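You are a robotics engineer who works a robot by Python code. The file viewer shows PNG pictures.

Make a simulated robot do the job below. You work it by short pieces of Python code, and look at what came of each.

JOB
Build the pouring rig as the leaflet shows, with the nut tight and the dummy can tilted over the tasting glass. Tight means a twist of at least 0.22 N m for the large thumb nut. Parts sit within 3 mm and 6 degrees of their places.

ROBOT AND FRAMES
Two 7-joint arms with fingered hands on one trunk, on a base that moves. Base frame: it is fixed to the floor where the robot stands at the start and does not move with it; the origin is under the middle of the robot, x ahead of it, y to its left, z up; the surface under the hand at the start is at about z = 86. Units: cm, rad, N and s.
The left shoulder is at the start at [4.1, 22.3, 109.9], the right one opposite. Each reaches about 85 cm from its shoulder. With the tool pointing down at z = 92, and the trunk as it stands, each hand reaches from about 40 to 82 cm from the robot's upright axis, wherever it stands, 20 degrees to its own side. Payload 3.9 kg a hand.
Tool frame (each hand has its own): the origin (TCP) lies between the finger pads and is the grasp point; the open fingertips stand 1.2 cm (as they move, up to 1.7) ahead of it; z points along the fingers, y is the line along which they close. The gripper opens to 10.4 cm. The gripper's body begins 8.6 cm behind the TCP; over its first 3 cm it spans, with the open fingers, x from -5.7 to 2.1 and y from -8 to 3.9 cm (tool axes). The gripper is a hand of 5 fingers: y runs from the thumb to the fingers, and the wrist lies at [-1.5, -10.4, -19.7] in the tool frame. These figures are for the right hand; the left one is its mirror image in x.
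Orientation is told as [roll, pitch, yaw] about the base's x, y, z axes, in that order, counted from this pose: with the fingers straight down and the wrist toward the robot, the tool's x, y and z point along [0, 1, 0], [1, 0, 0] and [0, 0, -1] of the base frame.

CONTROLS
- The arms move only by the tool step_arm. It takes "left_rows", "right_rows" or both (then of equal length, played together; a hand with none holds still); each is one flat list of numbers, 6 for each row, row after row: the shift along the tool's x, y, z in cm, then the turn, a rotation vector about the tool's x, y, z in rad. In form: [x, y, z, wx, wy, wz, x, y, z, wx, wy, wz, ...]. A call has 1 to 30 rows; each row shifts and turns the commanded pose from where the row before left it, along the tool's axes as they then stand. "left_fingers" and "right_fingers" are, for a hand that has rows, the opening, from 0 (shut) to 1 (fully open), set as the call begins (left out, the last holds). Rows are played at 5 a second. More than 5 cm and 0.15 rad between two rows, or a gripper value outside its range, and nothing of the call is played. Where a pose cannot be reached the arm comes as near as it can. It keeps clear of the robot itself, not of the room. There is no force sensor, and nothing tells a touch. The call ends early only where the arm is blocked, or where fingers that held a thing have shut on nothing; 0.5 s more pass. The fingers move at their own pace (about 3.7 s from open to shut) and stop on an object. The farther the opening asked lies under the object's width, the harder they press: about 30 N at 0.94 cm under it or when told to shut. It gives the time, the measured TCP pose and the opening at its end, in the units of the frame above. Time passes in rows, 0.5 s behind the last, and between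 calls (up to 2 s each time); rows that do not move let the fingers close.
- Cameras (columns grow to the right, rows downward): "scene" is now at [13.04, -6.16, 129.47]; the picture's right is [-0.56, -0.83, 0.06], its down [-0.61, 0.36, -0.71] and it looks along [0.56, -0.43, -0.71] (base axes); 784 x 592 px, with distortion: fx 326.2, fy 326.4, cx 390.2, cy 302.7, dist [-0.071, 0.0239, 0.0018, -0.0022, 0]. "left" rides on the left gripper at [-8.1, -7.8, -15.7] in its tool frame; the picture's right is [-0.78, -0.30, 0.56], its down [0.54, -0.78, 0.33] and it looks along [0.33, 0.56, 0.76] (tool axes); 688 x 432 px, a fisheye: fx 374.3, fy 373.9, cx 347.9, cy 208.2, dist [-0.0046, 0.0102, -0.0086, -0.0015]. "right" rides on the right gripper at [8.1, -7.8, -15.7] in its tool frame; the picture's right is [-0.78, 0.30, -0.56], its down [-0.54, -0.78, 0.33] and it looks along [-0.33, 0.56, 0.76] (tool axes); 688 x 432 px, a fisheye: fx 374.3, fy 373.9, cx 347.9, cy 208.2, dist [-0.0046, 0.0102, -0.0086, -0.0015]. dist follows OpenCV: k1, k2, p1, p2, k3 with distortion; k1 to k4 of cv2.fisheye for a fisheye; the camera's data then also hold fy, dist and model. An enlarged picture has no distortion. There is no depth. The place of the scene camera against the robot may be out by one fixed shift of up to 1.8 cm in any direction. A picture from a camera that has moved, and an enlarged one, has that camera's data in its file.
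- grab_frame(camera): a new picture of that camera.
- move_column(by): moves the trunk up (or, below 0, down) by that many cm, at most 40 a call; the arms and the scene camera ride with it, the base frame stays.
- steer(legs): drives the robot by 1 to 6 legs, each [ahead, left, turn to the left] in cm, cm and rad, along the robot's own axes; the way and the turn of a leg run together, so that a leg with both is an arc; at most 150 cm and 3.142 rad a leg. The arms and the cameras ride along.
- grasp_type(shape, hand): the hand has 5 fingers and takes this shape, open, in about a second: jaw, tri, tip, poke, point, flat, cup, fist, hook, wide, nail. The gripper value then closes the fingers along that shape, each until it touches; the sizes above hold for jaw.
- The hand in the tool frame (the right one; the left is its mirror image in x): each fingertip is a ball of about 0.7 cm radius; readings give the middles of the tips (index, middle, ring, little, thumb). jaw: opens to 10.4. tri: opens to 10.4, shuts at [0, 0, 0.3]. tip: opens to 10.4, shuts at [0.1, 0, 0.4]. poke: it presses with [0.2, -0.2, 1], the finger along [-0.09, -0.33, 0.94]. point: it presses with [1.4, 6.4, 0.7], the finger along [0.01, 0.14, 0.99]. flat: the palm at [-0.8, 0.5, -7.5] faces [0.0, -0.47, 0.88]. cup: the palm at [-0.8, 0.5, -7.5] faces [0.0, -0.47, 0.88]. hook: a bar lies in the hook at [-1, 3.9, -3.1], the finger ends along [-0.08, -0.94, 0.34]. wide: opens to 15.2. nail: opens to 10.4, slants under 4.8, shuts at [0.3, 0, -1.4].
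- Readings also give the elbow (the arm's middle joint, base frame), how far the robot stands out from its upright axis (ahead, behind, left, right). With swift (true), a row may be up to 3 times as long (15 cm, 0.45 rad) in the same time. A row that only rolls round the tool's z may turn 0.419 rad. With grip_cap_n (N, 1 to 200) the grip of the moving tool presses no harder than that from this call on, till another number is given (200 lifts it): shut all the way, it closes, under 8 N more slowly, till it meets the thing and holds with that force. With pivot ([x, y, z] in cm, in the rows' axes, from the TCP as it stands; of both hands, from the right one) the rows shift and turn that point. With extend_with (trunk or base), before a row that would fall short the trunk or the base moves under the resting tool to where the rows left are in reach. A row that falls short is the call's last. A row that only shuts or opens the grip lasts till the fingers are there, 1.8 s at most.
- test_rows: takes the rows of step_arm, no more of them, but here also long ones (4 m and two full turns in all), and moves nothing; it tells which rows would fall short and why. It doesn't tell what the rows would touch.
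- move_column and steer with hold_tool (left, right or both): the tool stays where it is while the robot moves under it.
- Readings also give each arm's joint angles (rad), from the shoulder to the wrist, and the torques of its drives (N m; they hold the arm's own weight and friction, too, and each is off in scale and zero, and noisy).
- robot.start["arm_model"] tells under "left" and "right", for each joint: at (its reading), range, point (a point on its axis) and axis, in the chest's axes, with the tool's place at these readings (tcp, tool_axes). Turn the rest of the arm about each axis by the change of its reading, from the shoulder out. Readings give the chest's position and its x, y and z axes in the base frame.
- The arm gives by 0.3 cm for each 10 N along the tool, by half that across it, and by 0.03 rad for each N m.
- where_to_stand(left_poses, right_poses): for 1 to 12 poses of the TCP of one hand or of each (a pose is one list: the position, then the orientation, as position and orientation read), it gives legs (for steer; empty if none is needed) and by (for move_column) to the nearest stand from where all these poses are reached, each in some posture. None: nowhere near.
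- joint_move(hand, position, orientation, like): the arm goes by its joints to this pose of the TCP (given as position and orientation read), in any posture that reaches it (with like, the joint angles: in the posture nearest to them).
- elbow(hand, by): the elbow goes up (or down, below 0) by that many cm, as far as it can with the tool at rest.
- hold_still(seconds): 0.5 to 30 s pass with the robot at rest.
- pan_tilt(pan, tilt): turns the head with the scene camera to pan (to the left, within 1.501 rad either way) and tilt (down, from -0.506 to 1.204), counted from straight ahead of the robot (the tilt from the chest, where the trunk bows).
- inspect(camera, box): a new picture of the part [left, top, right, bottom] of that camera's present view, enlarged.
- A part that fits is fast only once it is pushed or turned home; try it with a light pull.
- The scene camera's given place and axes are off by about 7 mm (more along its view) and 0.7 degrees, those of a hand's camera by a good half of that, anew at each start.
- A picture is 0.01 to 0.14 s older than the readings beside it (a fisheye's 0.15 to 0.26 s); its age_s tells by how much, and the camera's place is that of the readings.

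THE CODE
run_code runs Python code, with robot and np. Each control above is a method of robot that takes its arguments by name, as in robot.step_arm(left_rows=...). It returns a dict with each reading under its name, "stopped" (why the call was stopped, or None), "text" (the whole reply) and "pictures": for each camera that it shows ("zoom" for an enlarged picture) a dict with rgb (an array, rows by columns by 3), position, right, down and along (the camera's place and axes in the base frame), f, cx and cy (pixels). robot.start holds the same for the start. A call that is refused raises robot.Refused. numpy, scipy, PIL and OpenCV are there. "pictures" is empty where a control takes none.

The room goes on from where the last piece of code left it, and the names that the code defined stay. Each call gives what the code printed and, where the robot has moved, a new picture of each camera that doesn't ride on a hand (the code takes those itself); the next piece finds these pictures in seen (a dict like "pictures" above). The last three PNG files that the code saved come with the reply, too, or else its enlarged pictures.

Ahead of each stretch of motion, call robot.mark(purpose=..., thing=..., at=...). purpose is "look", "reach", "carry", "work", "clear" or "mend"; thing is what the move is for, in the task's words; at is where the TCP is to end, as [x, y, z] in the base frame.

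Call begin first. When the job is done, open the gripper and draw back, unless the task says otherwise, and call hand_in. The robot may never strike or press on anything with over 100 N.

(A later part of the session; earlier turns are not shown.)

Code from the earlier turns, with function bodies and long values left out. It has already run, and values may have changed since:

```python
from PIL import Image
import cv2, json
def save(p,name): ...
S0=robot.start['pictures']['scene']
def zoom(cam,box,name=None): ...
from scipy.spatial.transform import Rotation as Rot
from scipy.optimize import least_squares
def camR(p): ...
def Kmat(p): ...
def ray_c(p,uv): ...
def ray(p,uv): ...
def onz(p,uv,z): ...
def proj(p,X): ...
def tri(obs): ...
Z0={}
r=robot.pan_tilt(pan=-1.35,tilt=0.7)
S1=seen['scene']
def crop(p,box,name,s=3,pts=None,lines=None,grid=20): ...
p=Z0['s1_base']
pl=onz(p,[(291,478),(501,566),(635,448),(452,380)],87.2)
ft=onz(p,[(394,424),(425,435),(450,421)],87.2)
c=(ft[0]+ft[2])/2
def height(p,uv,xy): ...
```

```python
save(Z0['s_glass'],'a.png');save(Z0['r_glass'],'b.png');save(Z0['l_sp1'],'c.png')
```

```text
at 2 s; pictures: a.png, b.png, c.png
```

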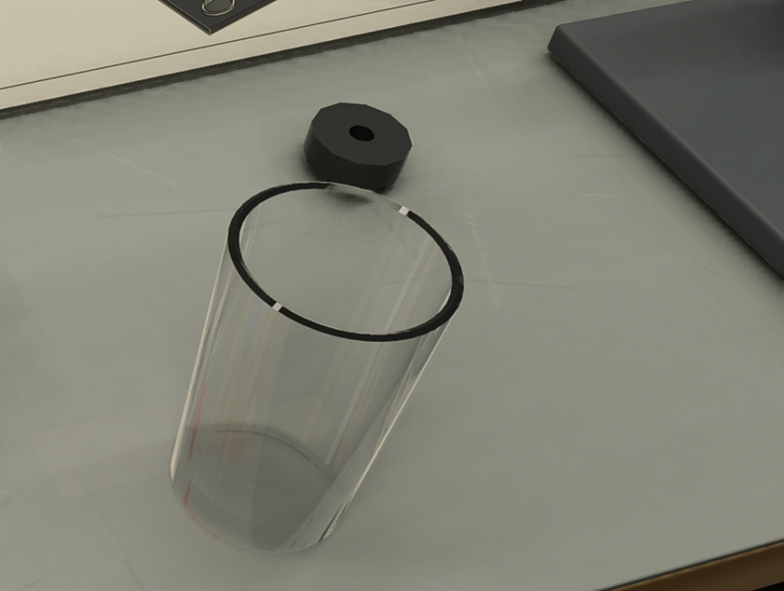

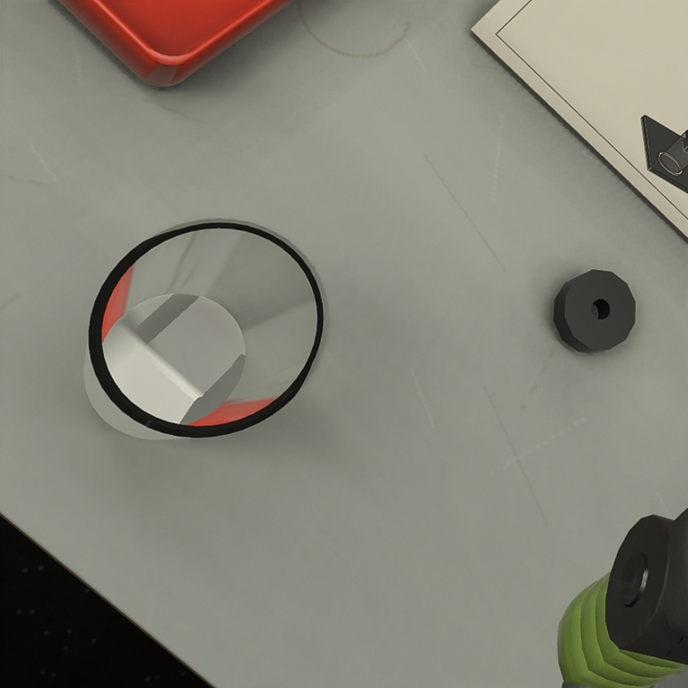

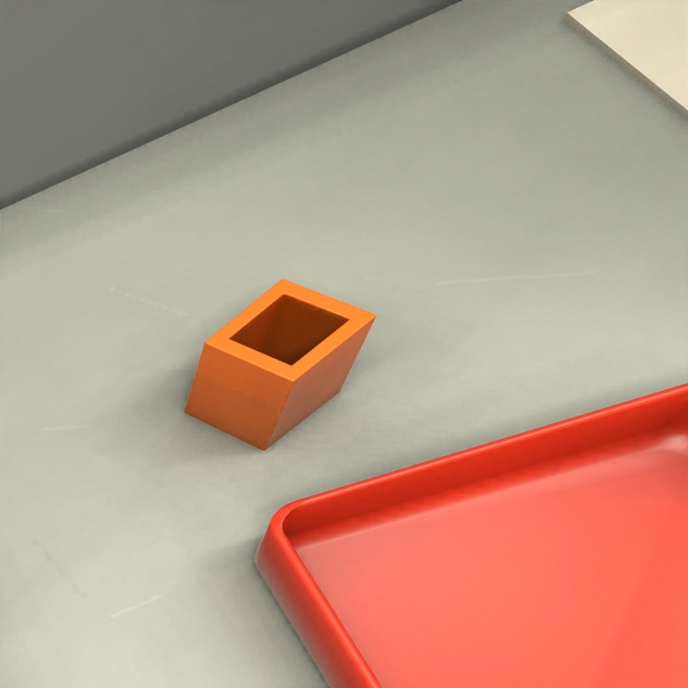

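```python
TH=-0.255
U=np.array([np.cos(TH),np.sin(TH),0]);V=np.array([-np.sin(TH),np.cos(TH),0]);W=np.array([0,0,1.]);RT=np.c_[U,V,W]
def toT(X): return np.array(X)@RT
def frT(X): return np.array(X,float)@RT.T
for k,p in Z0.items():
    p['cam']={'s':'scene','l':'left','r':'right'}[k[0]]; p['view']=k.split('_')[0]+'0'; p['st']=0; p['hd']=0.
OBS=[]
def add(p,sig=1.0,**kw):
    for n,uv in kw.items(): OBS.append((n,p,np.array(uv,float),sig))
add(Z0['s_sp1'],s1L=(179.5,76.5),s1F=(241.5,45.5),s1R=(296.5,79.5),s1N=(234,111),s1Lb=(184,176),s1Nb=(236,209),lfBL=(685.5,219.5))
add(Z0['l_sp1'],s1L=(205,344),s1F=(281.5,279),s1R=(376,315),s1N=(294,380),s1Lb=(184.5,412),s1Nb=(265,450))
add(Z0['r_sp1'],s1L=(533,204),s1F=(555.5,160),s1R=(618.5,197),s1N=(599.5,240),s1Lb=(506.5,265),s1Nb=(571,297),lfBL=(666,578),bBR=(357.5,15))
add(Z0['s_board'],bFL=(45.5,482),bFR=(737,307),bFRb=(741,333),wpeg=(578,187),f2=(320,257),f1=(129,302))
add(Z0['l_board'],bFL=(76,410),bFR=(591.5,377),wpeg=(428,279),f2=(229,314),f1=(106,327.5))
add(Z0['r_board'],bFR=(197,508),bFRb=(207,521),bBR=(651,367),wpeg=(204,401),f2=(64,291),aHL=(416.5,29),aHR=(476.5,94.5),aFL=(371,10),aBL=(438,14),aBR=(523,110),aFR=(464,112),kBR=(575,101),kBL=(522,40))
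add(Z0['l_act'],bBR=(487,303),bBL=(156.5,421),aHL=(212,391),aHR=(310,355.5),aBL=(179.5,363),aBR=(323,309.5),aFR=(349,377),aFL=(196,432),kBL=(181,280),kBR=(274,242),can=(232,128))
add(Z0['s_act'],bBR=(619.5,317),bBL=(260,372),aHL=(286.5,194),aHR=(392,181),aBL=(260,173),aBR=(416,156),aFR=(420,198),aFL=(256,219),kBL=(291,122),kBR=(394,112),can=(394,55))
add(Z0['s_glass'],nut=(362,133),glass=(346,261)); add(Z0['r_glass'],nut=(600.5,309),lfBL=(496,35),glass=(208,328)); add(Z0['s1_base'],nut=(207,569))
add(Z0['s1_top'],stud=(367,134),pFL=(386.5,298),pFLt=(383.5,279),pFR=(451,281),pBL=(305,278))
add(Z0['s_post'],stud=(510,91),pFL=(465.5,190),pFLt=(469.5,178),pFR=(510,187),pBL=(413,169))
CAL={c:np.zeros(6) for c in ['scene','left','right']}; SH=np.zeros(3); VW={}; ST={0:np.zeros(3)}; PT={}
def corr(p,cal=None,sh=None,vw=None,st=None):
    cal=CAL[p['cam']] if cal is None else cal; sh=SH if sh is None else sh
    vw=VW.get(p.get('view'),np.zeros(6)) if vw is None else vw
    R=p['_R'] if '_R' in p else p.setdefault('_R',camR(p)); o=np.array(p['position'],float)+R@(cal[:3]+vw[:3])
    if p['cam']=='scene': o=o+Rot.from_rotvec([0,0,p['hd']]).apply(sh)
    R=R@Rot.from_rotvec(cal[3:]+vw[3:]).as_matrix()
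    if st is not None:
        Q=Rot.from_rotvec([0,0,st[2]]).as_matrix(); o=Q@o+[st[0],st[1],0]; R=Q@R
    return o,R
def C(p,**k):
    o,R=corr(p,**k); q={a:b for a,b in p.items() if a!='_R'}; q.update(position=o,right=R[:,0],down=R[:,1],along=R[:,2]); return q
EXTRA=[]
def BA(verbose=True):
    global SH
    cnt={}
    for n,p,uv,s in OBS: cnt.setdefault(n,set()).add(p['view'])
    names=[n for n in cnt if len(cnt[n])>1]; ob=[o for o in OBS if o[0] in names]
    views=sorted({o[1]['view'] for o in ob}); sts=sorted({o[1]['st'] for o in ob}-{STREF})
    for n in names:
        if n not in PT: PT[n]=tri([(C(p),uv) for m,p,uv,s in ob if m==n])[0]
    cams=['scene','left','right']
    x0=np.concatenate([CAL[c] for c in cams]+[SH]+[VW.get(v,np.zeros(6)) for v in views]+[ST.get(s,np.zeros(3)) for s in sts]+[PT[n] for n in names])
    iv=21; ist=iv+6*len(views); ip=ist+3*len(sts)
    G={}
    for n,p,uv,s in ob: G.setdefault(p['view'],[]).append((names.index(n),p,ray_c(p,uv)[0],s/p['f']))
    G={v:(g[0][1],np.array([a[0] for a in g]),np.array([a[2] for a in g]),np.array([a[3] for a in g])) for v,g in G.items()}
    def res(x,parts=False):
        P=x[ip:].reshape(-1,3); out=[]
        for k,v in enumerate(views):
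            p,idx,d,s=G[v]; ci=cams.index(p['cam'])
            st=None if p['st']==STREF else x[ist+3*sts.index(p['st']):][:3]
            o,R=corr(p,x[6*ci:6*ci+6],x[18:21],x[iv+6*k:iv+6*k+6],st)
            c=(P[idx]-o)@R; c/=np.linalg.norm(c,axis=1)[:,None]; out.append(((c-d)/s[:,None]).ravel())
        if parts: return out
        out=[o_/np.sqrt(np.sqrt(1+(o_/2.5)**2)) for o_ in out]
        out+= [x[0:3]/.5,x[3:6]/.008,x[6:9]/.3,x[9:12]/.005,x[12:15]/.3,x[15:18]/.005,x[18:21]/.8]
        out+= [(x[iv:ist].reshape(-1,6)/np.array([.04]*3+[.0015]*3)).ravel(),(x[ist:ip].reshape(-1,3)/np.array([.5,.5,.01])).ravel()]
        D=dict(zip(names,P))
        for e in EXTRA: out.append(np.ravel(e(D)))
        return np.concatenate(out)
    sol=least_squares(res,x0,x_scale='jac',max_nfev=25); x=sol.x
    sd=np.sqrt(np.diag(np.linalg.pinv(sol.jac.T@sol.jac)))
    for i,c in enumerate(cams): CAL[c]=x[6*i:6*i+6]
    SH=x[18:21]
    for k,v in enumerate(views): VW[v]=x[iv+6*k:iv+6*k+6]
    for k,s in enumerate(sts): ST[s]=x[ist+3*k:ist+3*k+3]
    ST[STREF]=np.zeros(3)
    for k,n in enumerate(names): PT[n]=x[ip+3*k:ip+3*k+3]; SD[n]=sd[ip+3*k:ip+3*k+3]
    print('cost',2*sol.cost,'n',2*len(ob)-3*len(names))
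    for i,c in enumerate(cams): print(c,CAL[c][:3],CAL[c][3:]*1000,'sd',sd[6*i:6*i+3],sd[6*i+3:6*i+6]*1000)
    print('SH',SH,sd[18:21],'ST',ST)
    for v,o in zip(views,res(x,True)):
        e=np.linalg.norm(o.reshape(-1,3),axis=1); bad=[(names[i],round(a,1)) for i,a in zip(G[v][1],e) if a>3]
        if verbose or bad: print(v,'rms %.2f'%np.sqrt((e**2).mean()),VW[v][:3],VW[v][3:]*1000,bad[:8])
SD={};STREF=0
EXTRA.append(lambda D:[(D['s1Lb'][2]-D['bFRb'][2])/.05,(D['s1Nb'][2]-D['bFRb'][2])/.05]+[(D[k][2]-D['bFR'][2])/.03 for k in ['bFL','bBL','bBR']]+[(D['bFRb'][2]-86)/.7])
BA()
for n in PT: print(n,PT[n],toT(PT[n]),SD[n])
```

```text
cost 1029.2027969843355 n 73
scene [ 0.004 -0.202  0.871] [9.732 0.744 9.496] sd [0.267 0.363 0.325] [2.86  3.326 2.949]
left [-0.171  0.285 -0.653] [-1.637  3.911 -2.316] sd [0.262 0.23  0.216] [3.536 3.355 3.204]
right [-0.007 -0.329  0.486] [5.004 6.778 6.362] sd [0.244 0.25  0.218] [3.401 3.695 3.332]
SH [ 0.067 -0.608 -1.053] [0.38  0.382 0.461] ST {0: array([0., 0., 0.])}
l0 rms 10.49 [-0.003  0.005 -0.012] [-0.147  0.352 -0.208] [('s1F', np.float64(37.0)), ('s1N', np.float64(32.1)), ('s1Nb', np.float64(4.3))]
r0 rms 17.70 [-0.    -0.006  0.009] [0.45  0.61  0.573] [('s1L', np.float64(42.1)), ('s1R', np.float64(41.7)), ('s1Lb', np.float64(41.0)), ('s1Nb', np.float64(47.9)), ('bFRb', np.float64(3.0))]
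s0 rms 3.97 [-0.004  0.006  0.008] [-0.457 -0.358  0.193] [('s1F', np.float64(15.9)), ('s1N', np.float64(14.7))]
s10 rms 0.15 [ 0.004 -0.007 -0.002] [0.8   0.384 0.141] []
s1L [ 63.167 -32.732  90.03 ] [ 69.381 -15.74   90.03 ] [0.414 0.282 0.426]
s1F [ 60.519 -33.144  92.807] [ 66.922 -16.806  92.807] [0.384 0.27  0.394]
s1R [ 60.809 -36.144  90.254] [ 67.96  -19.637  90.254] [0.396 0.295 0.423]
s1N [ 63.12  -35.527  87.621] [ 70.04  -18.456  87.621] [0.423 0.291 0.446]
s1Lb [ 63.242 -32.768  85.534] [ 69.462 -15.756  85.534] [0.418 0.284 0.453]
s1Nb [ 60.562 -33.55   85.5  ] [ 67.067 -17.189  85.5  ] [0.4   0.29  0.453]
lfBL [ 49.906 -45.884  87.366] [ 59.866 -31.812  87.366] [0.324 0.34  0.455]
bBR [ 65.777 -22.435  87.189] [69.309 -5.118 87.189] [0.433 0.261 0.44 ]
bFL [43.387  1.327 87.183] [41.649 12.229 87.183] [0.281 0.325 0.44 ]
bFR [ 38.876 -14.99   87.183] [41.4   -4.699 87.183] [0.255 0.246 0.44 ]
bFRb [ 39.068 -15.018  85.538] [41.593 -4.678 85.538] [0.26  0.247 0.451]
wpeg [ 43.113 -12.579  89.463] [44.892 -1.297 89.463] [0.27  0.252 0.422]
f2 [44.385 -6.189 89.632] [44.511  5.207 89.632] [0.278 0.279 0.423]
f1 [45.553 -1.855 89.64 ] [44.548  9.695 89.64 ] [0.286 0.303 0.426]
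aHL [ 62.176  -9.668 100.503] [ 62.604   6.328 100.503] [0.382 0.272 0.342]
aHR [ 61.156 -13.329 100.512] [ 62.54    2.528 100.512] [0.37  0.257 0.339]
aFL [ 61.017  -8.314 100.462] [ 61.141   7.346 100.462] [0.373 0.276 0.343]
aBL [ 64.166  -9.196 100.526] [ 64.41    7.287 100.526] [0.401 0.276 0.344]
aBR [ 62.593 -14.691 100.498] [ 64.275   1.572 100.498] [0.383 0.255 0.339]
aFR [ 59.518 -13.914 100.464] [ 61.103   1.549 100.464] [0.356 0.254 0.338]
kBR [ 66.639 -14.935 100.419] [ 68.251   2.358 100.419] [0.421 0.26  0.342]
kBL [ 67.743 -11.139 100.445] [ 68.362   6.309 100.445] [0.435 0.273 0.345]
bBL [70.36  -6.157 87.179] [69.638 11.79  87.179] [0.477 0.308 0.44 ]
can [ 74.226 -16.812  99.211] [76.066  2.455 99.211] [0.525 0.271 0.368]
nut [ 41.11  -55.024  87.943] [ 53.66  -42.875  87.943] [0.291 0.425 0.477]
glass [ 32.659 -41.851  95.334] [ 42.16  -32.26   95.334] [0.238 0.288 0.386]
stud [ 36.007 -75.655 113.249] [ 53.927 -64.126 113.249] [0.485 1.2   0.388]
pFL [ 35.283 -74.438 110.813] [ 52.919 -63.131 110.813] [0.461 1.14  0.416]
pFLt [ 35.451 -74.731 111.056] [ 53.155 -63.372 111.056] [0.465 1.15  0.413]
pFR [ 34.864 -76.504 110.727] [ 53.034 -65.236 110.727] [0.467 1.202 0.426]
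pBL [ 36.996 -74.633 110.863] [ 54.626 -62.887 110.863] [0.481 1.135 0.412]
at 2 s; pictures: none, as the robot has not moved
```

```python
OBS[:]=[o for o in OBS if not(o[1] is Z0['r_sp1'] and o[0].startswith('s1'))]
add(Z0['r_sp1'],s1N=(533,204),s1L=(555.5,160),s1F=(618.5,197),s1R=(599.5,240),s1Nb=(506.5,265),s1Rb=(571,297)); add(Z0['s_sp1'],s1Rb=(297,178))
PT.clear(); BA()
for n in PT: print(n,PT[n],toT(PT[n]))
zt=PT['s1N'][2]
q=onz(C(Z0['s_sp2']),[(428,293),(473,196),(597,177),(558,271)],zt); print('s2',toT(q),toT(q.mean(0)),[np.linalg.norm(q[i]-q[i-1]) for i in range(4)])
q=onz(C(Z0['s_sp2']),[(453.5,275),(485,207.5),(572,194),(544.5,260)],zt); print('s2in',toT(q),[np.linalg.norm(q[i]-q[i-1]) for i in range(4)])
q=onz(C(Z0['l_act']),[(206,289),(256.5,268),(269,309),(217,329.5)],PT['kBL'][2]); print('actin',toT(q),[np.linalg.norm(q[i]-q[i-1]) for i in range(4)])
AM=robot.start['arm_model']
R0=np.array([[0,1,0],[1,0,0],[0,0,-1.]]).T
def rpy2R(o): return Rot.from_euler('xyz',o).as_matrix()@R0
def R2rpy(R): return Rot.from_matrix(R@R0.T).as_euler('xyz')
def rv(w): return cv2.Rodrigues(np.array(w,float))[0]
def orth(M): u,s,vt=np.linalg.svd(M); return u@vt
AMn={h:dict(at=np.array(m['at']),rng=np.array(m['range']),pt=np.array(m['point']),ax=np.array(m['axis'])/np.linalg.norm(m['axis'],axis=1)[:,None],tcp=np.array(m['tcp']),R=orth(np.array(m['tool_axes']).T)) for h,m in AM.items()}
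def fk(h,q):
    m=AMn[h];R=np.eye(3);t=np.zeros(3);P=[];A=[]
    for i in range(7):
        P.append(R@m['pt'][i]+t);A.append(R@m['ax'][i])
        Ri=rv(m['ax'][i]*(q[i]-m['at'][i])); t=t+R@(m['pt'][i]-Ri@m['pt'][i]); R=R@Ri
    return R@m['tcp']+t,R@m['R'],np.array(P),np.array(A)
def chest(r): return np.array(r['chest position']),orth(np.array(r['chest axes']).T)
for h in ['left','right']:
    cp,cR=chest(robot.start); p,R,P,A=fk(h,robot.start[h+'_joint angles']); print(cp+cR@p,R2rpy(cR@R)); print(P@cR.T+cp)
```

```text
cost 48.479361168546646 n 72
scene [ 0.063 -0.16   0.993] [10.235 -1.179 10.893] sd [0.267 0.363 0.325] [2.743 3.288 2.937]
left [-0.082  0.33  -0.513] [-5.431  5.911  1.138] sd [0.261 0.229 0.215] [3.478 3.304 3.134]
right [ 0.115 -0.408  0.364] [-1.231  3.993  1.114] sd [0.243 0.249 0.216] [3.354 3.521 3.245]
SH [-0.259 -0.541 -1.303] [0.38  0.382 0.46 ] ST {0: array([0., 0., 0.])}
l0 rms 0.49 [-0.001  0.006 -0.009] [-0.489  0.532  0.102] []
r0 rms 0.77 [ 0.002 -0.007  0.006] [-0.111  0.359  0.1  ] []
s0 rms 0.45 [-0.005 -0.001  0.002] [ 0.483 -0.701  0.279] []
s10 rms 0.17 [ 0.006 -0.     0.005] [-0.123  0.66   0.104] []
s1L [ 62.827 -32.577  89.942] [ 69.013 -15.676  89.942]
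s1F [ 63.392 -35.461  89.976] [ 70.286 -18.324  89.976]
s1R [ 60.436 -35.98   90.091] [ 67.557 -19.572  90.091]
s1N [ 59.892 -33.112  90.069] [ 66.308 -16.933  90.069]
s1Lb [ 62.761 -32.513  85.619] [ 68.933 -15.63   85.619]
s1Nb [ 59.917 -33.117  85.661] [ 66.333 -16.932  85.661]
lfBL [ 49.925 -46.048  86.814] [ 59.926 -31.966  86.814]
bBR [ 65.508 -22.414  86.943] [69.044 -5.165 86.943]
bFL [43.155  1.39  86.947] [41.409 12.231 86.947]
bFR [ 38.626 -14.922  86.946] [41.141 -4.696 86.946]
bFRb [ 38.64  -14.905  85.64 ] [41.15  -4.676 85.64 ]
wpeg [ 42.872 -12.516  89.218] [44.642 -1.297 89.218]
f2 [44.149 -6.128 89.388] [44.267  5.207 89.388]
f1 [45.333 -1.792 89.382] [44.319  9.701 89.382]
aHL [ 61.994  -9.629 100.237] [ 62.418   6.32  100.237]
aHR [ 60.972 -13.291 100.244] [ 62.353   2.519 100.244]
aFL [ 60.841  -8.273 100.192] [ 60.96    7.342 100.192]
aBL [ 63.975  -9.158 100.266] [ 64.217   7.275 100.266]
aBR [ 62.401 -14.654 100.234] [ 64.08    1.56  100.234]
aFR [ 59.339 -13.876 100.192] [ 60.92    1.541 100.192]
kBR [ 66.424 -14.897 100.168] [ 68.033   2.34  100.168]
kBL [ 67.526 -11.104 100.197] [ 68.143   6.288 100.197]
bBL [70.106 -6.1   86.948] [69.378 11.782 86.948]
can [ 73.82  -16.736  99.085] [75.654  2.426 99.085]
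nut [ 41.165 -55.431  87.205] [ 53.816 -43.255  87.205]
glass [ 32.538 -41.98   94.825] [ 42.075 -32.415  94.825]
stud [ 36.039 -76.445 112.688] [ 54.157 -64.882 112.688]
pFL [ 35.316 -75.222 110.218] [ 53.148 -63.882 110.218]
pFLt [ 35.485 -75.518 110.465] [ 53.387 -64.125 110.465]
pFR [ 34.898 -77.328 110.124] [ 53.275 -66.025 110.124]
pBL [ 37.047 -75.41  110.275] [ 54.87  -63.626 110.275]
s1Rb [ 60.508 -36.064  85.629] [ 67.648 -19.635  85.629]
s2 [[43.913 19.639 90.069]
 [46.28  19.245 90.069]
 [46.002 16.781 90.069]
 [43.661 17.175 90.069]] [44.964 18.21  90.069] [np.float64(2.476797332717416), np.float64(2.3990317998016), np.float64(2.4795160600988417), np.float64(2.3739532471014115)]
s2in [[44.228 19.23  90.069]
 [45.875 18.941 90.069]
 [45.683 17.224 90.069]
 [44.043 17.492 90.069]] [np.float64(1.747559853639955), np.float64(1.6725005821894234), np.float64(1.7271800883386619), np.float64(1.6625051352901243)]
actin [[ 67.185   5.4   100.197]
 [ 67.145   3.29  100.197]
 [ 65.056   3.35  100.197]
 [ 65.092   5.459 100.197]] [np.float64(2.093715619242236), np.float64(2.110109326135751), np.float64(2.0897536908945993), np.float64(2.1093297238560385)]
[ 50.238  -1.193 118.165] [-0.002 -0.     0.003]
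[[  4.039  15.421 109.967]
 [  4.038  22.371 109.971]
 [ 13.088  23.946 113.469]
 [ 34.173  25.823 122.504]
 [ 37.207  18.07  127.811]
 [ 39.789   0.322 137.887]
 [ 43.095   0.324 133.495]]
[ 33.485 -47.638 112.437] [0.001 0.002 0.001]
[[  4.036 -15.289 109.973]
 [  4.037 -22.239 109.968]
 [  0.806 -31.011 113.018]
 [ -5.    -51.779 121.068]
 [  3.962 -52.153 125.236]
 [ 23.078 -49.163 132.185]
 [ 26.377 -49.156 127.779]]
at 2 s; pictures: none, as the robot has not moved
```

```python
save(Z0['s_sp2'],'a.png');save(Z0['s_base'],'b.png')
p=zoom('left',[200,290,440,432],'c.png')
```

```text
at 2 s; pictures: a.png, b.png, c.png
```

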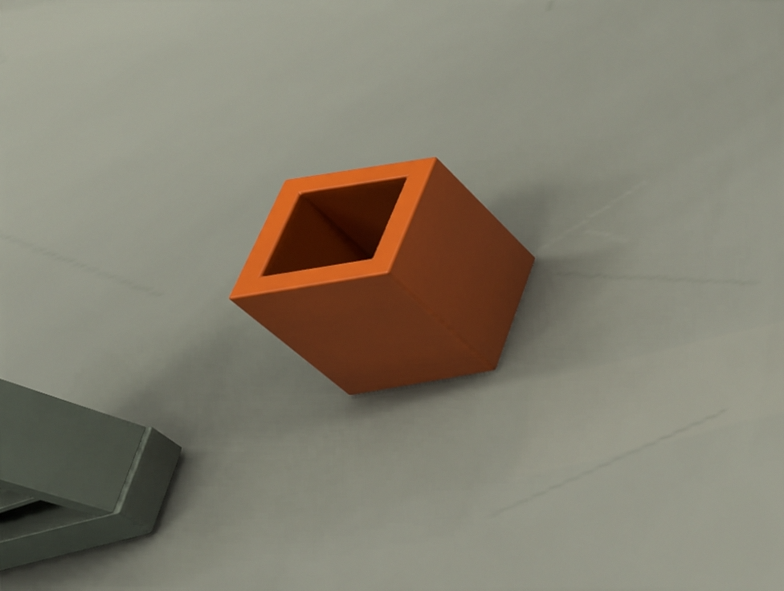

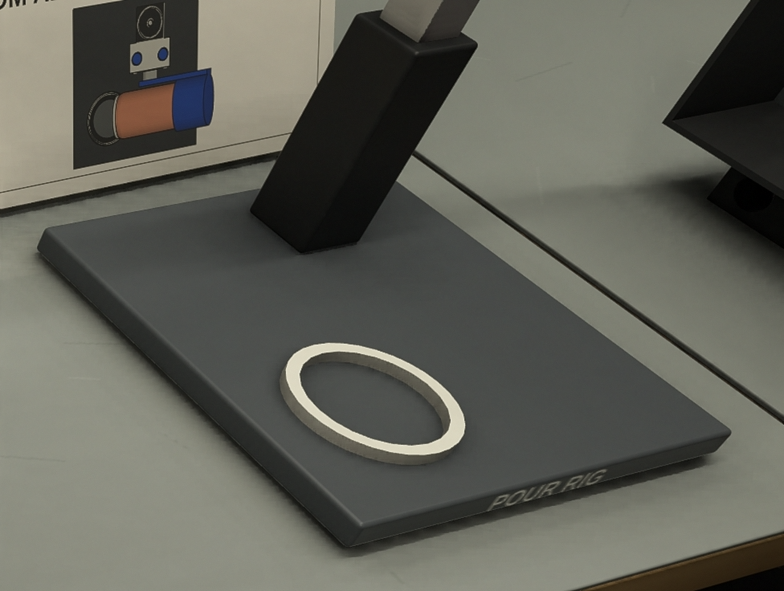

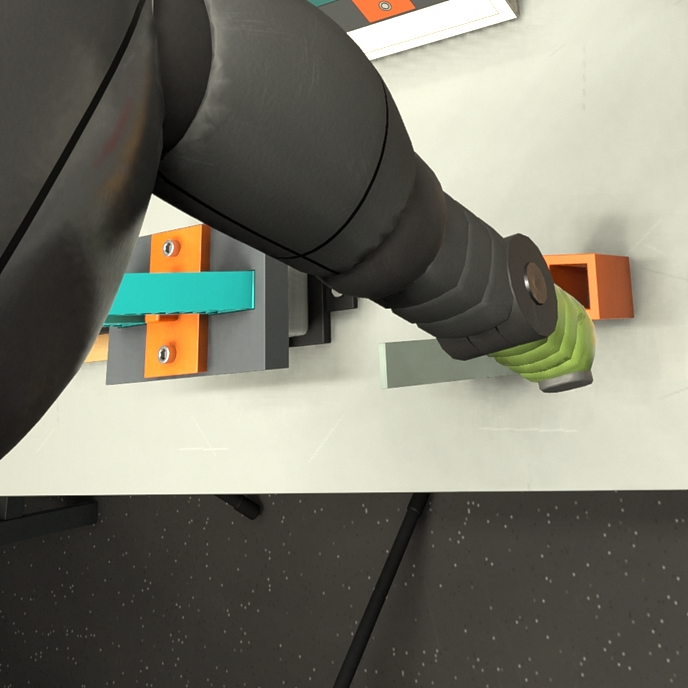

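```python
p.update(cam='left',view='l0',st=0,hd=0.); Z0['l_sp2']=p
ZT=85.63
c=C(Z0['s_sp2'])
q=onz(c,[(229.5,298),(285.5,180.5),(436.5,157),(389,272)],90.03); S2=q.copy(); print('s2',toT(q),toT(q.mean(0)),[np.linalg.norm(q[i]-q[i-1]) for i in range(4)])
q=onz(c,[(351,395),(495,369.5),(535,258)],ZT); print('s2b',toT(q))
q=onz(c,[(261,277),(299,194),(406,177),(373,258)],90.03); print('s2in',[np.linalg.norm(q[i]-q[i-1]) for i in range(4)])
q=onz(c,[(181,447),(153,533)],ZT); print('grey',toT(q)); print(height(C(p),(380,343),q[0]))
c=C(Z0['s_base'])
print('plate',toT(onz(c,[(38,250),(345,546),(718,449)],ZT)), height(c,(361,524),onz(c,(345,546),ZT)))
print('leaflet',toT(onz(C(Z0['s_leaf']),[(160,570),(55,428),(560,490)],ZT)))
X,e=tri([(C(Z0['s_leaf']),(113,73)),(C(Z0['r_leaf']),(417,60))]); print('leaf top',toT(X),e)
c=C(Z0['l_act']); 
X,e=tri([(C(Z0['s_act']),(392,425)),(c,(342,566)),(C(Z0['r_board']),(346,206))]); print('cup',toT(X),e); print(toT(onz(c,[(264,566),(421,566),(272,566),(413,566)],X[2])))
print('can',toT(onz(c,[(175,140),(289,116)],PT['can'][2])))
X,e=tri([(C(Z0['s_act']),(318,267)),(c,(260,462))]); print('armtop',toT(X),e)
X,e=tri([(C(Z0['s_act']),(384,260)),(c,(320,443))]); print('armtop',toT(X),e)
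c=C(Z0['r_board']); print('act bottom',height(c,(573,184),PT['kBR']),height(c,(470,210),PT['aFR']),'arm bottom',height(c,(438,282),X))
print('glass',toT(onz(C(Z0['s_glass']),[(228,240),(464,283)],PT['glass'][2])))
print('nut',toT(onz(C(Z0['r_glass']),[(566,306),(636,313)],PT['nut'][2])))
print('washer',toT(onz(C(Z0['l_board']),[(365,275),(494,284),(412,278),(443,280)],88.7)))
print('fit',toT(onz(C(Z0['l_board']),[(207,314),(252,316)],89.3)))
def ik(h,p,R,q0,it=60):
    q=np.array(q0,float);lo,hi=AMn[h]['rng'].T
    for i in range(it):
        t,Rc,P,A=fk(h,q); e=np.r_[(p-t)/20,cv2.Rodrigues(R@Rc.T)[0].ravel()]
        if np.linalg.norm(e)<2e-3: return q,True
        J=np.r_[np.cross(A,t-P).T/20,A.T]
        w=np.ones(7)
        for _ in range(2):
            Jw=J*w; dq=w*(Jw.T@np.linalg.solve(Jw@Jw.T+.004*np.eye(6),e))
            w=np.where(((q<=lo+.05)&(dq<0))|((q>=hi-.05)&(dq>0)),0,w)
        dq*=min(1,.4/np.abs(dq).max()); q=np.clip(q+dq,lo+.05,hi-.05)
    return q,False
```

```text
s2 [[45.07  23.501 90.03 ]
 [47.991 23.191 90.03 ]
 [47.686 20.235 90.03 ]
 [44.752 20.544 90.03 ]] [46.375 21.868 90.03 ] [np.float64(2.9739659511039718), np.float64(2.9375429987255344), np.float64(2.9711754539512834), np.float64(2.9500992393659464)]
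s2b [[45.005 23.44  85.63 ]
 [44.704 20.533 85.63 ]
 [47.632 20.212 85.63 ]]
s2in [np.float64(2.097170661761922), np.float64(2.0858976393007937), np.float64(2.0862977383933705), np.float64(2.0760331944586827)]
grey [[44.762 26.613 85.63 ]
 [42.736 26.579 85.63 ]]
[49.755 14.545 99.69 ]
plate [[ 57.565 -54.593  85.63 ]
 [ 39.754 -54.274  85.63 ]
 [ 39.463 -72.557  85.63 ]] [ 24.772 -62.548  86.772]
leaflet [[ 60.161 -31.479  85.63 ]
 [ 79.11  -30.964  85.63 ]
 [ 60.388 -66.044  85.63 ]]
leaf top [ 74.316 -30.854 112.178] [0.012 0.012]
cup [56.196  4.432 93.099] [0.102 0.061 0.112]
[[57.172  7.407 93.099]
 [55.376  1.593 93.099]
 [57.073  7.085 93.099]
 [55.46   1.865 93.099]]
can [[76.622  4.884 99.085]
 [74.763  0.103 99.085]]
armtop [59.459  5.585 98.728] [0.01 0.01]
armtop [59.475  3.296 98.602] [0. 0.]
act bottom [ 66.503 -15.024  95.285] [ 59.254 -13.769  94.814] arm bottom [ 58.445 -11.884  88.593]
glass [[ 43.674 -29.851  94.825]
 [ 40.498 -34.904  94.825]]
nut [[ 52.877 -41.989  87.205]
 [ 54.807 -44.627  87.205]]
washer [[45.038  0.486 88.7  ]
 [44.24  -3.065 88.7  ]
 [44.745 -0.859 88.7  ]
 [44.558 -1.715 88.7  ]]
fit [[44.369  5.958 89.3  ]
 [44.119  4.478 89.3  ]]
at 2 s; pictures: none, as the robot has not moved
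```

```python
import time
cp0,cR0=chest(robot.start)
def station(u,v,hd,dz=0):
    Q=rv([0,0,TH+hd]); return frT([u,v,0])+Q@(cp0-[-.29,-.02,0])+[0,0,dz],Q@cR0
def Rtool(yaw,tilt=0,h='right',pitch=0):
    # yaw relative to table (deg); tilt about tool y so that index side goes up; pitch about tool x
    s=1 if h=='right' else -1
    return rv([0,0,TH+np.radians(yaw)])@R0@rv([0,s*np.radians(tilt),0])@rv([np.radians(pitch),0,0])
print(Rtool(0,30),Rtool(0,30,'left'))
rng=np.random.default_rng(0)
def reach(h,stn,pT,R,n=6,q0=None):
    cp,cR=stn; p=cR.T@(frT(pT)-cp); Rr=cR.T@R; lo,hi=AMn[h]['rng'].T
    wr=p+Rr@np.array([-1.5 if h=='right' else 1.5,-10.4,-19.7])
    if np.linalg.norm(wr-AMn[h]['pt'][1])>64: return None
    for k in range(n):
        q,ok=ik(h,p,Rr,(AMn[h]['at'] if q0 is None else q0) if k==0 else rng.uniform(lo,hi),40)
        if ok: return q
def yawrange(h,stn,pT,y0,tilt=0):
    q0=reach(h,stn,pT,Rtool(y0,tilt,h))
    if q0 is None: return None
    out=[]
    for s in (-1,1):
        q=q0;y=y0
        while abs(y-y0)<360:
            q2=reach(h,stn,pT,Rtool(y+10*s,tilt,h),1,q)
            if q2 is None or np.abs(q2-q).max()>.7: break
            q=q2;y+=10*s
        out.append(y)
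    return out
t0=time.time()
for st in [(0,-20,0,0),(0,-20,0,12),(0,-35,0,0),(0,-35,0,12),(3,-35,0,17),(3,-35,-.3,12),(3,-40,-.5,15)]:
    s=station(*st); print(st,'nut R',yawrange('right',s,[54.2,-64.9,112],0),'L',yawrange('left',s,[54.2,-64.9,112],-50),'| s2 L',yawrange('left',s,[46.4,21.9,89],0),'s1 R',yawrange('right',s,[68.3,-17.6,89],30),'act L',yawrange('left',s,[62.5,4.4,99],0),'act R',yawrange('right',s,[62.5,4.4,99],40),'wash R',yawrange('right',s,[44.6,-1.3,88.4],40),'f1 R',yawrange('right',s,[44.3,9.7,88.7],50))
print(time.time()-t0)
print(np.linalg.norm(AMn['right']['pt'][3]-AMn['right']['pt'][1]),np.linalg.norm(AMn['right']['pt'][3]-AMn['right']['pt'][5]))
```

```text
[[ 0.218  0.968  0.126]
 [ 0.838 -0.252  0.484]
 [ 0.5    0.    -0.866]] [[ 0.218  0.968 -0.126]
 [ 0.838 -0.252 -0.484]
 [-0.5    0.    -0.866]]
(0, -20, 0, 0) nut R [-100, 70] L None | s2 L [-180, 140] s1 R None act L [-90, 110] act R None wash R [-20, 70] f1 R [50, 70]
(0, -20, 0, 12) nut R [-120, 90] L None | s2 L [-180, 140] s1 R [-30, 30] act L [-100, 120] act R None wash R [-20, 70] f1 R None
(0, -35, 0, 0) nut R [-70, 100] L None | s2 L [-90, 170] s1 R None act L [-70, 120] act R None wash R None f1 R None
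(0, -35, 0, 12) nut R [-80, 120] L None | s2 L [-80, 170] s1 R None act L [-70, 120] act R None wash R None f1 R None
(3, -35, 0, 17) nut R [-100, 140] L None | s2 L [-80, 180] s1 R None act L [-80, 130] act R None wash R None f1 R None
(3, -35, -0.3, 12) nut R [-10, 50] L [-110, 10] | s2 L [-140, 10] s1 R None act L [-130, 170] act R None wash R None f1 R None
(3, -40, -0.5, 15) nut R [-110, 100] L [-160, 70] | s2 L [-70, 20] s1 R None act L [-120, 170] act R None wash R None f1 R None
0.9680428504943848
32.82554797714731 30.311511014794362
at 2 s; pictures: none, as the robot has not moved
```

```python
LAST=dict(robot.start); STN=0; NV=[0]; LOG=[]
def upd(r,show=True):
    LAST.update({k:v for k,v in r.items() if k!='pictures'}); NV[0]+=1; LOG.append({k:v for k,v in r.items() if k!='pictures'})
    if r.get('stopped'): print('STOPPED',r['stopped'])
    if show:
        for h in ['left','right']:
            print(h,'T',toT(LAST[h+'_position']),'rpy',LAST[h+'_orientation'],'w',LAST[h+'_grip_width'],'q',LAST[h+'_joint angles'])
    return r
def tag(p,cam):
    p.update(cam=cam,view=cam[0]+'_'+str(NV[0]),st=STN,hd=LAST['robot x, y, heading'][2],rd=dict(LAST)); return p
def Zm(cam,box,name=None): return tag(zoom(cam,box,name),cam)
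def full(cam,name=None):
    p=tag(robot.grab_frame(camera=cam)['pictures'][cam],cam)
    if name: save(p,name)
    FULL[cam]=p; return p
FULL={}
def Zat(cam,X,half,name=None):
    if cam not in FULL or FULL[cam]['view']!=cam[0]+'_'+str(NV[0]): full(cam)
    u=proj(C(FULL[cam]),X); H,Wd=FULL[cam]['rgb'].shape[:2]; hy=half*(.755 if cam=='scene' else 1)
    return Zm(cam,[max(u[0]-half,0),max(u[1]-hy,0),min(u[0]+half,Wd),min(u[1]+hy,H)],name)
def bright(p,name,g=.45): Image.fromarray((255*(p['rgb']/255.)**g).astype(np.uint8)).save(name)
S0.update(cam='scene',view='s0',st=0,hd=0.); S1.update(cam='scene',view='s10',st=0,hd=0.)
bright(S0,'a.png'); bright(S1,'b.png')
for z in (15,25,35): print(z,onz(C(Z0['l_board']),[(243,660),(320,570),(470,530),(640,555)],z))
robot.mark(purpose='reach',thing='orange sleeves',at=[61.6,-34.3,89.0])
r=upd(robot.pan_tilt(pan=-0.2,tilt=0.7),False)
r=upd(robot.grasp_type(shape='tri',hand='right'),False)
r=upd(robot.grasp_type(shape='tri',hand='left')); print(r['text'])
full('right','c.png');
```

```text
15 [[ 21.733  15.02   15.   ]
 [ 26.209   4.971  15.   ]
 [ 25.813  -7.672  15.   ]
 [ 21.263 -17.359  15.   ]]
25 [[ 23.455  12.935  25.   ]
 [ 27.555   3.731  25.   ]
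 [ 27.192  -7.85   25.   ]
 [ 23.025 -16.724  25.   ]]
35 [[ 25.177  10.851  35.   ]
 [ 28.901   2.49   35.   ]
 [ 28.572  -8.029  35.   ]
 [ 24.786 -16.089  35.   ]]
left T [ 49.12   11.254 118.06 ] rpy [0.001, 0.002, 0.001] w 10.2 q [2.047, 0.161, -1.143, 1.417, 1.225, -1.892, 1.143]
right T [ 44.591 -37.898 112.16 ] rpy [0.002, 0.001, -0.001] w 10.22 q [0.922, 2.04, -0.358, 1.908, 1.97, -1.276, 0.152]
t: 5.1
left_position: [50.37, -1.5, 118.06]
left_orientation: [0.001, 0.002, 0.001]
left_grip_width: 10.2
left_shape: tri
left_fingertips: [[-0.89, 5.78, 0.33], [0.86, 5.9, 0.42], [2.55, -0.67, -5.22], [3.67, -0.89, -5.59], [0.01, -5.85, 0.17]]
left_joint angles: [2.047, 0.161, -1.143, 1.417, 1.225, -1.892, 1.143]
left_joint torques: [15.61, 2.38, 6.17, -2.41, -0.59, 0.49, -0.1]
left_elbow: [34.07, 25.97, 122.24]
right_position: [33.59, -47.92, 112.16]
right_orientation: [0.002, 0.001, -0.001]
right_grip_width: 10.22
right_shape: tri
right_fingertips: [[0.92, 5.78, 0.31], [-0.88, 5.76, 0.4], [-2.53, -0.68, -5.5], [-3.76, -0.91, -6.16], [0.07, -5.99, 0.15]]
right_joint angles: [0.922, 2.04, -0.358, 1.908, 1.97, -1.276, 0.152]
right_joint torques: [2.97, 8.35, 5.81, -2.55, -0.13, 0.8, 0.04]
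right_elbow: [-4.83, -52.06, 120.95]
trunk travel left (down, up): [-21.9, 17.3]
robot x, y, heading: [-0.29, -0.02, -0.001]
stands out: [58.0, 40.8, 32.8, 58.9]
chest position: [0.1, -0.17, 110.34]
chest axes: [[0.9942, 0.0002, -0.1079], [0.0, 1.0, 0.0021], [0.1079, -0.0021, 0.9942]]
head pan, tilt: [-0.201, 0.702]
at 5 s; pictures: scene, a.png, b.png, c.png
```

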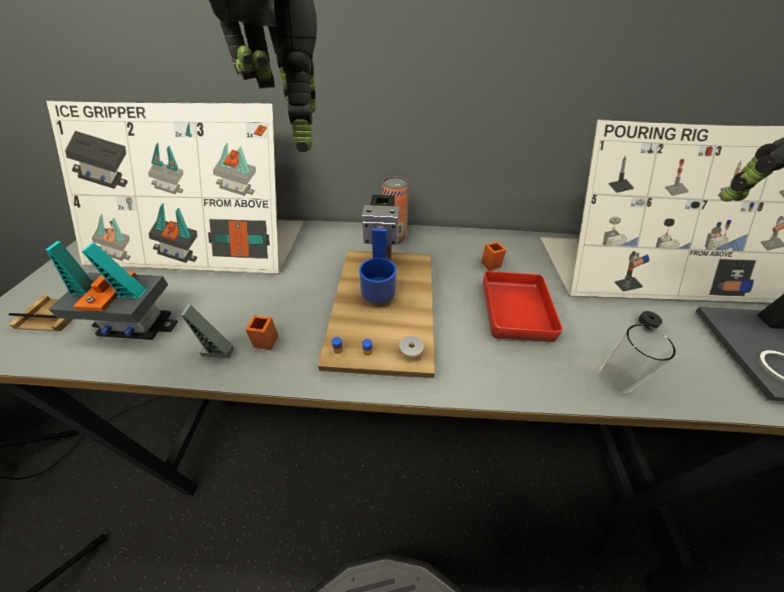

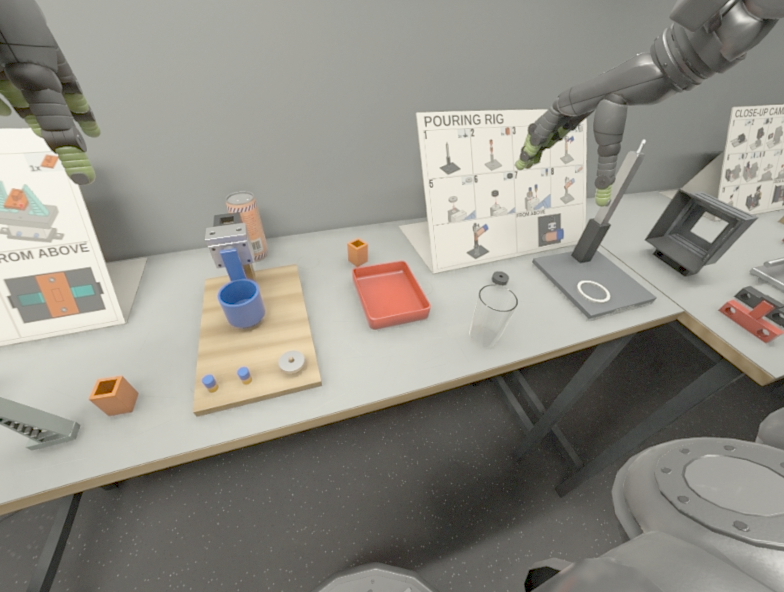

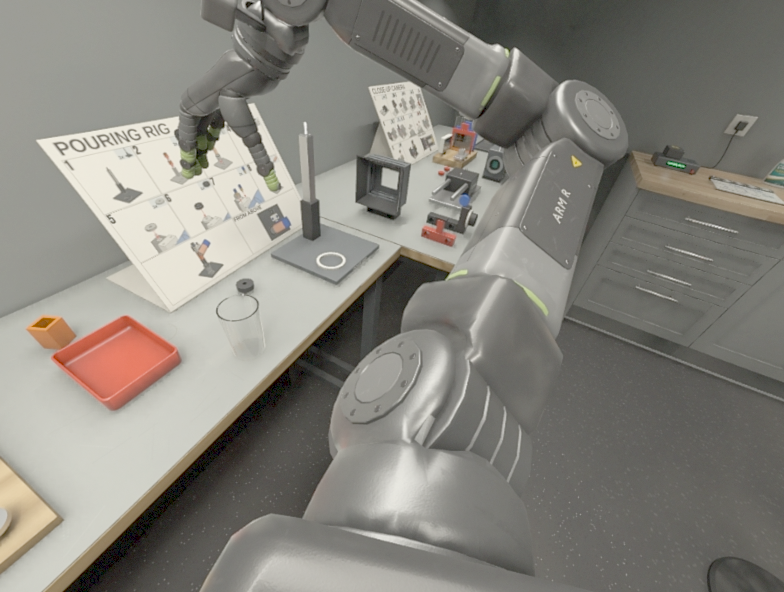

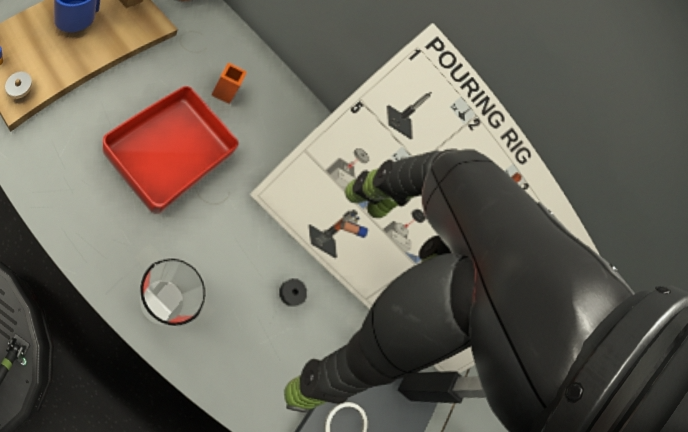

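```python
print('legs',toT(onz(C(S0),[(515,460),(560,495),(582,467)],0)),'side edge',toT(onz(C(S0),[(683,311),(772,378)],ZT)),'edge',toT(onz(C(S0),[(0,503),(400,391)],ZT)))
X,e=tri([(C(Z0['s_sp1']),(215,217)),(C(Z0['l_sp1']),(275,513)),(C(Z0['r_sp1']),(418,229))]);print('tray',toT(X),e); print(toT(onz(C(Z0['s_sp1']),[(240,210),(470,175)],X[2])))
A1=Zat('scene',np.array(LAST['right_position'])+[0,0,3],70,'a.png')
A2=Zm('scene',[165,280,300,382],'b.png')
A3=Zm('right',[320,140,500,300],'c.png')
A4=Zm('scene',[310,290,445,392]);A5=Zm('scene',[320,170,450,268]);A6=Zm('scene',[460,230,590,328]);A7=Zm('scene',[560,110,784,310])
```

```text
legs [[ 39.461 -70.722   0.   ]
 [ 22.965 -79.526   0.   ]
 [ 27.957 -94.676   0.   ]] side edge [[ 35.383 -76.026  85.63 ]
 [ 19.113 -75.873  85.63 ]] edge [[ 37.295  31.8    85.63 ]
 [ 36.901 -15.185  85.63 ]]
tray [ 62.387 -15.102  88.663] [0.091 0.118 0.147]
[[ 62.602 -16.103  88.663]
 [ 62.291 -24.377  88.663]]
at 5 s; pictures: a.png, b.png, c.png
```

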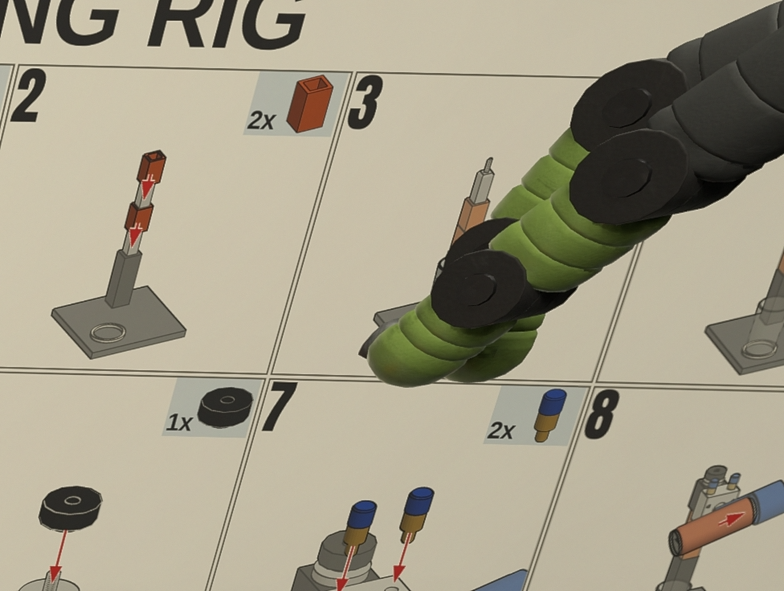

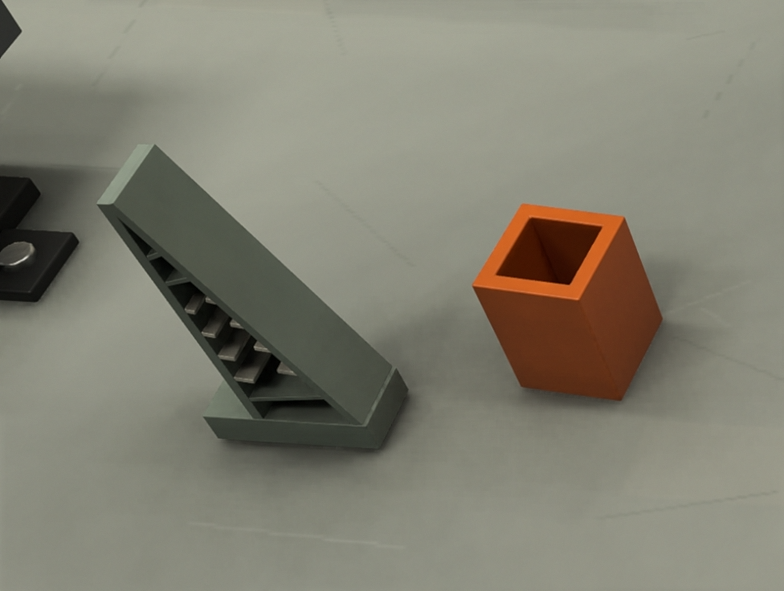

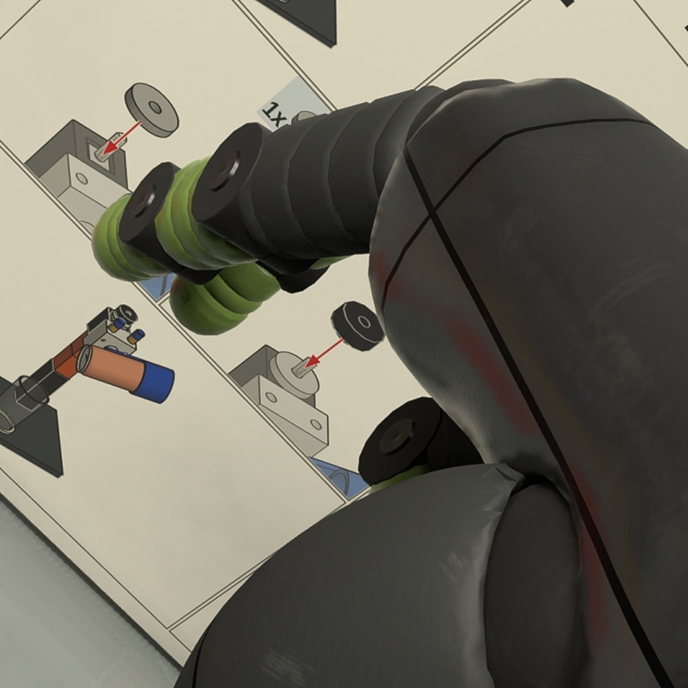

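```python
X,e=tri([(C(A2),(155,145)),(C(Z0['l_sp2']),(385,343))]);print('apex',toT(X),e)
def pose(h): return np.array(LAST[h+'_position'],float),rpy2R(LAST[h+'_orientation'])
def lg(R): return Rot.from_matrix(R).as_rotvec()
def lerp(a,b,t): return a[0]+(b[0]-a[0])*t,a[1]@rv(lg(a[1].T@b[1])*t)
def dense(start,wps,blend=4.):
    P=[start]+[(np.array(w[0],float),w[1]) for w in wps]; out=[P[0]]; cur=P[0]
    L=[max(np.linalg.norm(P[i+1][0]-P[i][0]),np.linalg.norm(lg(P[i][1].T@P[i+1][1]))*10,1e-6) for i in range(len(P)-1)]
    for i in range(1,len(P)):
        if i==len(P)-1: out+=[lerp(cur,P[i],t) for t in np.linspace(0,1,21)[1:]]
        else:
            b=wps[i-1][2] if len(wps[i-1])>2 else blend
            a=lerp(P[i],P[i-1],min(.5,b/L[i-1])); c=lerp(P[i],P[i+1],min(.5,b/L[i]))
            out+=[lerp(cur,a,t) for t in np.linspace(0,1,21)[1:]]
            out+=[lerp(lerp(a,P[i],t),lerp(P[i],c,t),t) for t in np.linspace(0,1,13)[1:]]; cur=c
    return out
def effort(D,v,w): return np.r_[0,np.cumsum([max(np.linalg.norm(b[0]-a[0])/v,np.linalg.norm(lg(a[1].T@b[1]))/w,1e-9) for a,b in zip(D,D[1:])])]
def prof(n):
    k=np.arange(n); return np.minimum(1,np.minimum((k+1)/2.2,(n-k)/2.6))
def nrows(E):
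    n=1
    while prof(n).sum()<E: n+=1
    return n
def sample(D,s,n):
    c=np.cumsum(prof(n)); c=c/c[-1]*s[-1]; out=[]
    for x in c:
        i=min(max(np.searchsorted(s,x),1),len(s)-1); out.append(lerp(D[i-1],D[i],np.clip((x-s[i-1])/(s[i]-s[i-1]),0,1)))
    return out
def torows(start,PS):
    rows=[];a=start
    for b in PS: rows.append(np.r_[a[1].T@(b[0]-a[0]),lg(a[1].T@b[1])]); a=b
    return np.array(rows)
CMD={h:pose(h) for h in ['left','right']}
def plan(v=3.8,w=.135,n=None,**hw):
    Ds={h:dense(CMD[h],x) for h,x in hw.items()}; Ss={h:effort(Ds[h],v,w) for h in hw}
    n=max([nrows(s[-1]) for s in Ss.values()]+[n or 1])
    return {h:sample(Ds[h],Ss[h],n) for h in hw}
def test(PL):
    k=max(1,int(np.ceil(len(next(iter(PL.values())))/30)))
    r=robot.test_rows(**{h+'_rows':torows(CMD[h],P[::-1][::k][::-1]).ravel().tolist() for h,P in PL.items()}); print(len(next(iter(PL.values()))),r['text']); return r
def play(PL,show=True,**kw):
    n=len(next(iter(PL.values()))); 
    for i in range(0,n,30):
        a={h+'_rows':torows(CMD[h],P[i:i+30]).ravel().tolist() for h,P in PL.items()}
        r=upd(robot.step_arm(**a,**kw),False); bad=bool(r.get('stopped'))
        for h,P in PL.items():
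            CMD[h]=P[i:i+30][-1]; p,R=pose(h); e=p-CMD[h][0]
            if show or bad: print(h,'T',toT(p),'err',toT(e),toT(lg(R@CMD[h][1].T)),'w',LAST[h+'_grip_width'],'q',LAST[h+'_joint angles'],'chest z',LAST['chest position'][2])
            if np.linalg.norm(e)>1.5: bad=True
        if bad:
            print(r['text'])
            for h in PL: CMD[h]=pose(h)
            raise RuntimeError('move fell short')
    return r
def opening(w): return float(np.clip(w/10.3,0,1))
s1=np.mean([PT[k] for k in ['s1L','s1F','s1R','s1N']],0); s2=S2.mean(0)
def sqyaw(q):
    q=toT(q); a=[np.arctan2(*(q[i]-q[i-1])[[1,0]]) for i in range(4)]; return np.degrees(np.angle(np.exp(4j*np.array(a)).sum())/4)
y1=sqyaw([PT[k] for k in ['s1L','s1F','s1R','s1N']]); y2=sqyaw(S2); print(toT(s1),y1,toT(s2),y2)
Rr=Rtool(y1-90,28,'right'); Rl=Rtool(y2,0,'left')
PL=plan(right=[(s1+frT([-1,0,7]),Rr)],left=[(s2+[0,0,11],Rl)])
test(PL); test(plan(right=[(s1+frT([-1,0,7]),Rr),(s1-[0,0,1],Rr)],left=[(s2+[0,0,11],Rl),(s2-[0,0,1],Rl)]))
```

```text
apex [44.598 29.437 95.373] [0.069 0.069]
[ 68.291 -17.626  90.019] 25.130724241782943 [46.375 21.868 90.03 ] -6.015733008450687
13 every row is in reach
left fingertips at the last pose, as now bent (base frame): [[55.4, 6.6, 100.7], [56.2, 8.3, 100.6], [50.6, 12.2, 106.2], [50.8, 13.3, 106.6], [44.8, 11.6, 100.8]]
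right fingertips at the last pose, as now bent (base frame): [[62.6, -39.5, 97.4], [61.1, -39.9, 96.4], [55.8, -34.1, 100.9], [54.5, -34.2, 100.8], [59.6, -28.0, 97.0]]
15 every row is in reach
left fingertips at the last pose, as now bent (base frame): [[55.4, 6.6, 88.7], [56.2, 8.3, 88.6], [50.6, 12.2, 94.2], [50.8, 13.3, 94.6], [44.8, 11.6, 88.8]]
right fingertips at the last pose, as now bent (base frame): [[63.6, -39.7, 89.4], [62.1, -40.1, 88.4], [56.8, -34.4, 92.9], [55.4, -34.5, 92.9], [60.6, -28.3, 89.0]]
at 5 s; pictures: scene
```

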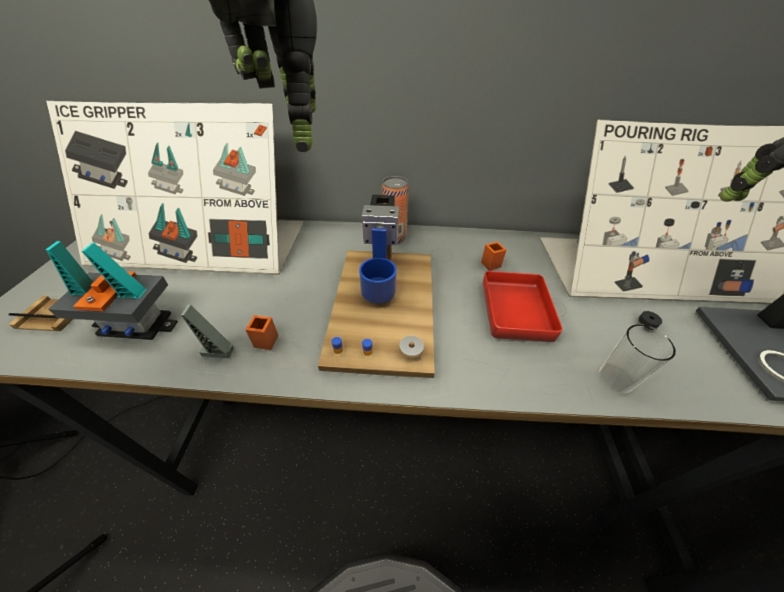

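```python
robot.mark(purpose='reach',thing='orange sleeves',at=(s1-[0,0,1]).tolist())
play(plan(right=[(frT([57,-21,104.5]),Rtool(-35,18),8),(s1+frT([-.5,0,5]),Rr)],left=[(s2+[0,0,6],Rl)]),right_fingers=opening(5.6),left_fingers=opening(5.6))
B1=Zat('right',s1,90,'a.png');B2=Zat('left',s2,90,'b.png')
Image.fromarray(np.vstack([FULL['right']['rgb'],FULL['left']['rgb']])).save('c.png'); BR=FULL['right'];BL=FULL['left']
print(proj(C(B1),[PT[k] for k in ['s1L','s1F','s1R','s1N','s1Lb','s1Nb']]),proj(C(B2),S2))
```

```text
right T [ 67.757 -17.546  95.18 ] err [-0.034  0.08   0.161] [0.002 0.002 0.007] w 5.65 q [-0.843, 2.44, 0.731, 1.696, 1.175, -1.244, 2.571] chest z 110.23
left T [46.455 21.834 96.09 ] err [ 0.08  -0.034  0.06 ] [0.002 0.004 0.003] w 5.65 q [1.656, 0.71, -1.339, 1.972, 1.134, -1.374, 0.908] chest z 110.23
[[248.437 358.331]
 [305.273 211.055]
 [454.288 263.133]
 [406.971 414.675]
 [246.918 421.034]
 [380.797 465.689]] [[284.332 418.164]
 [231.358 281.023]
 [353.921 208.916]
 [418.181 347.53 ]]
at 9 s; pictures: scene, a.png, b.png, c.png
```

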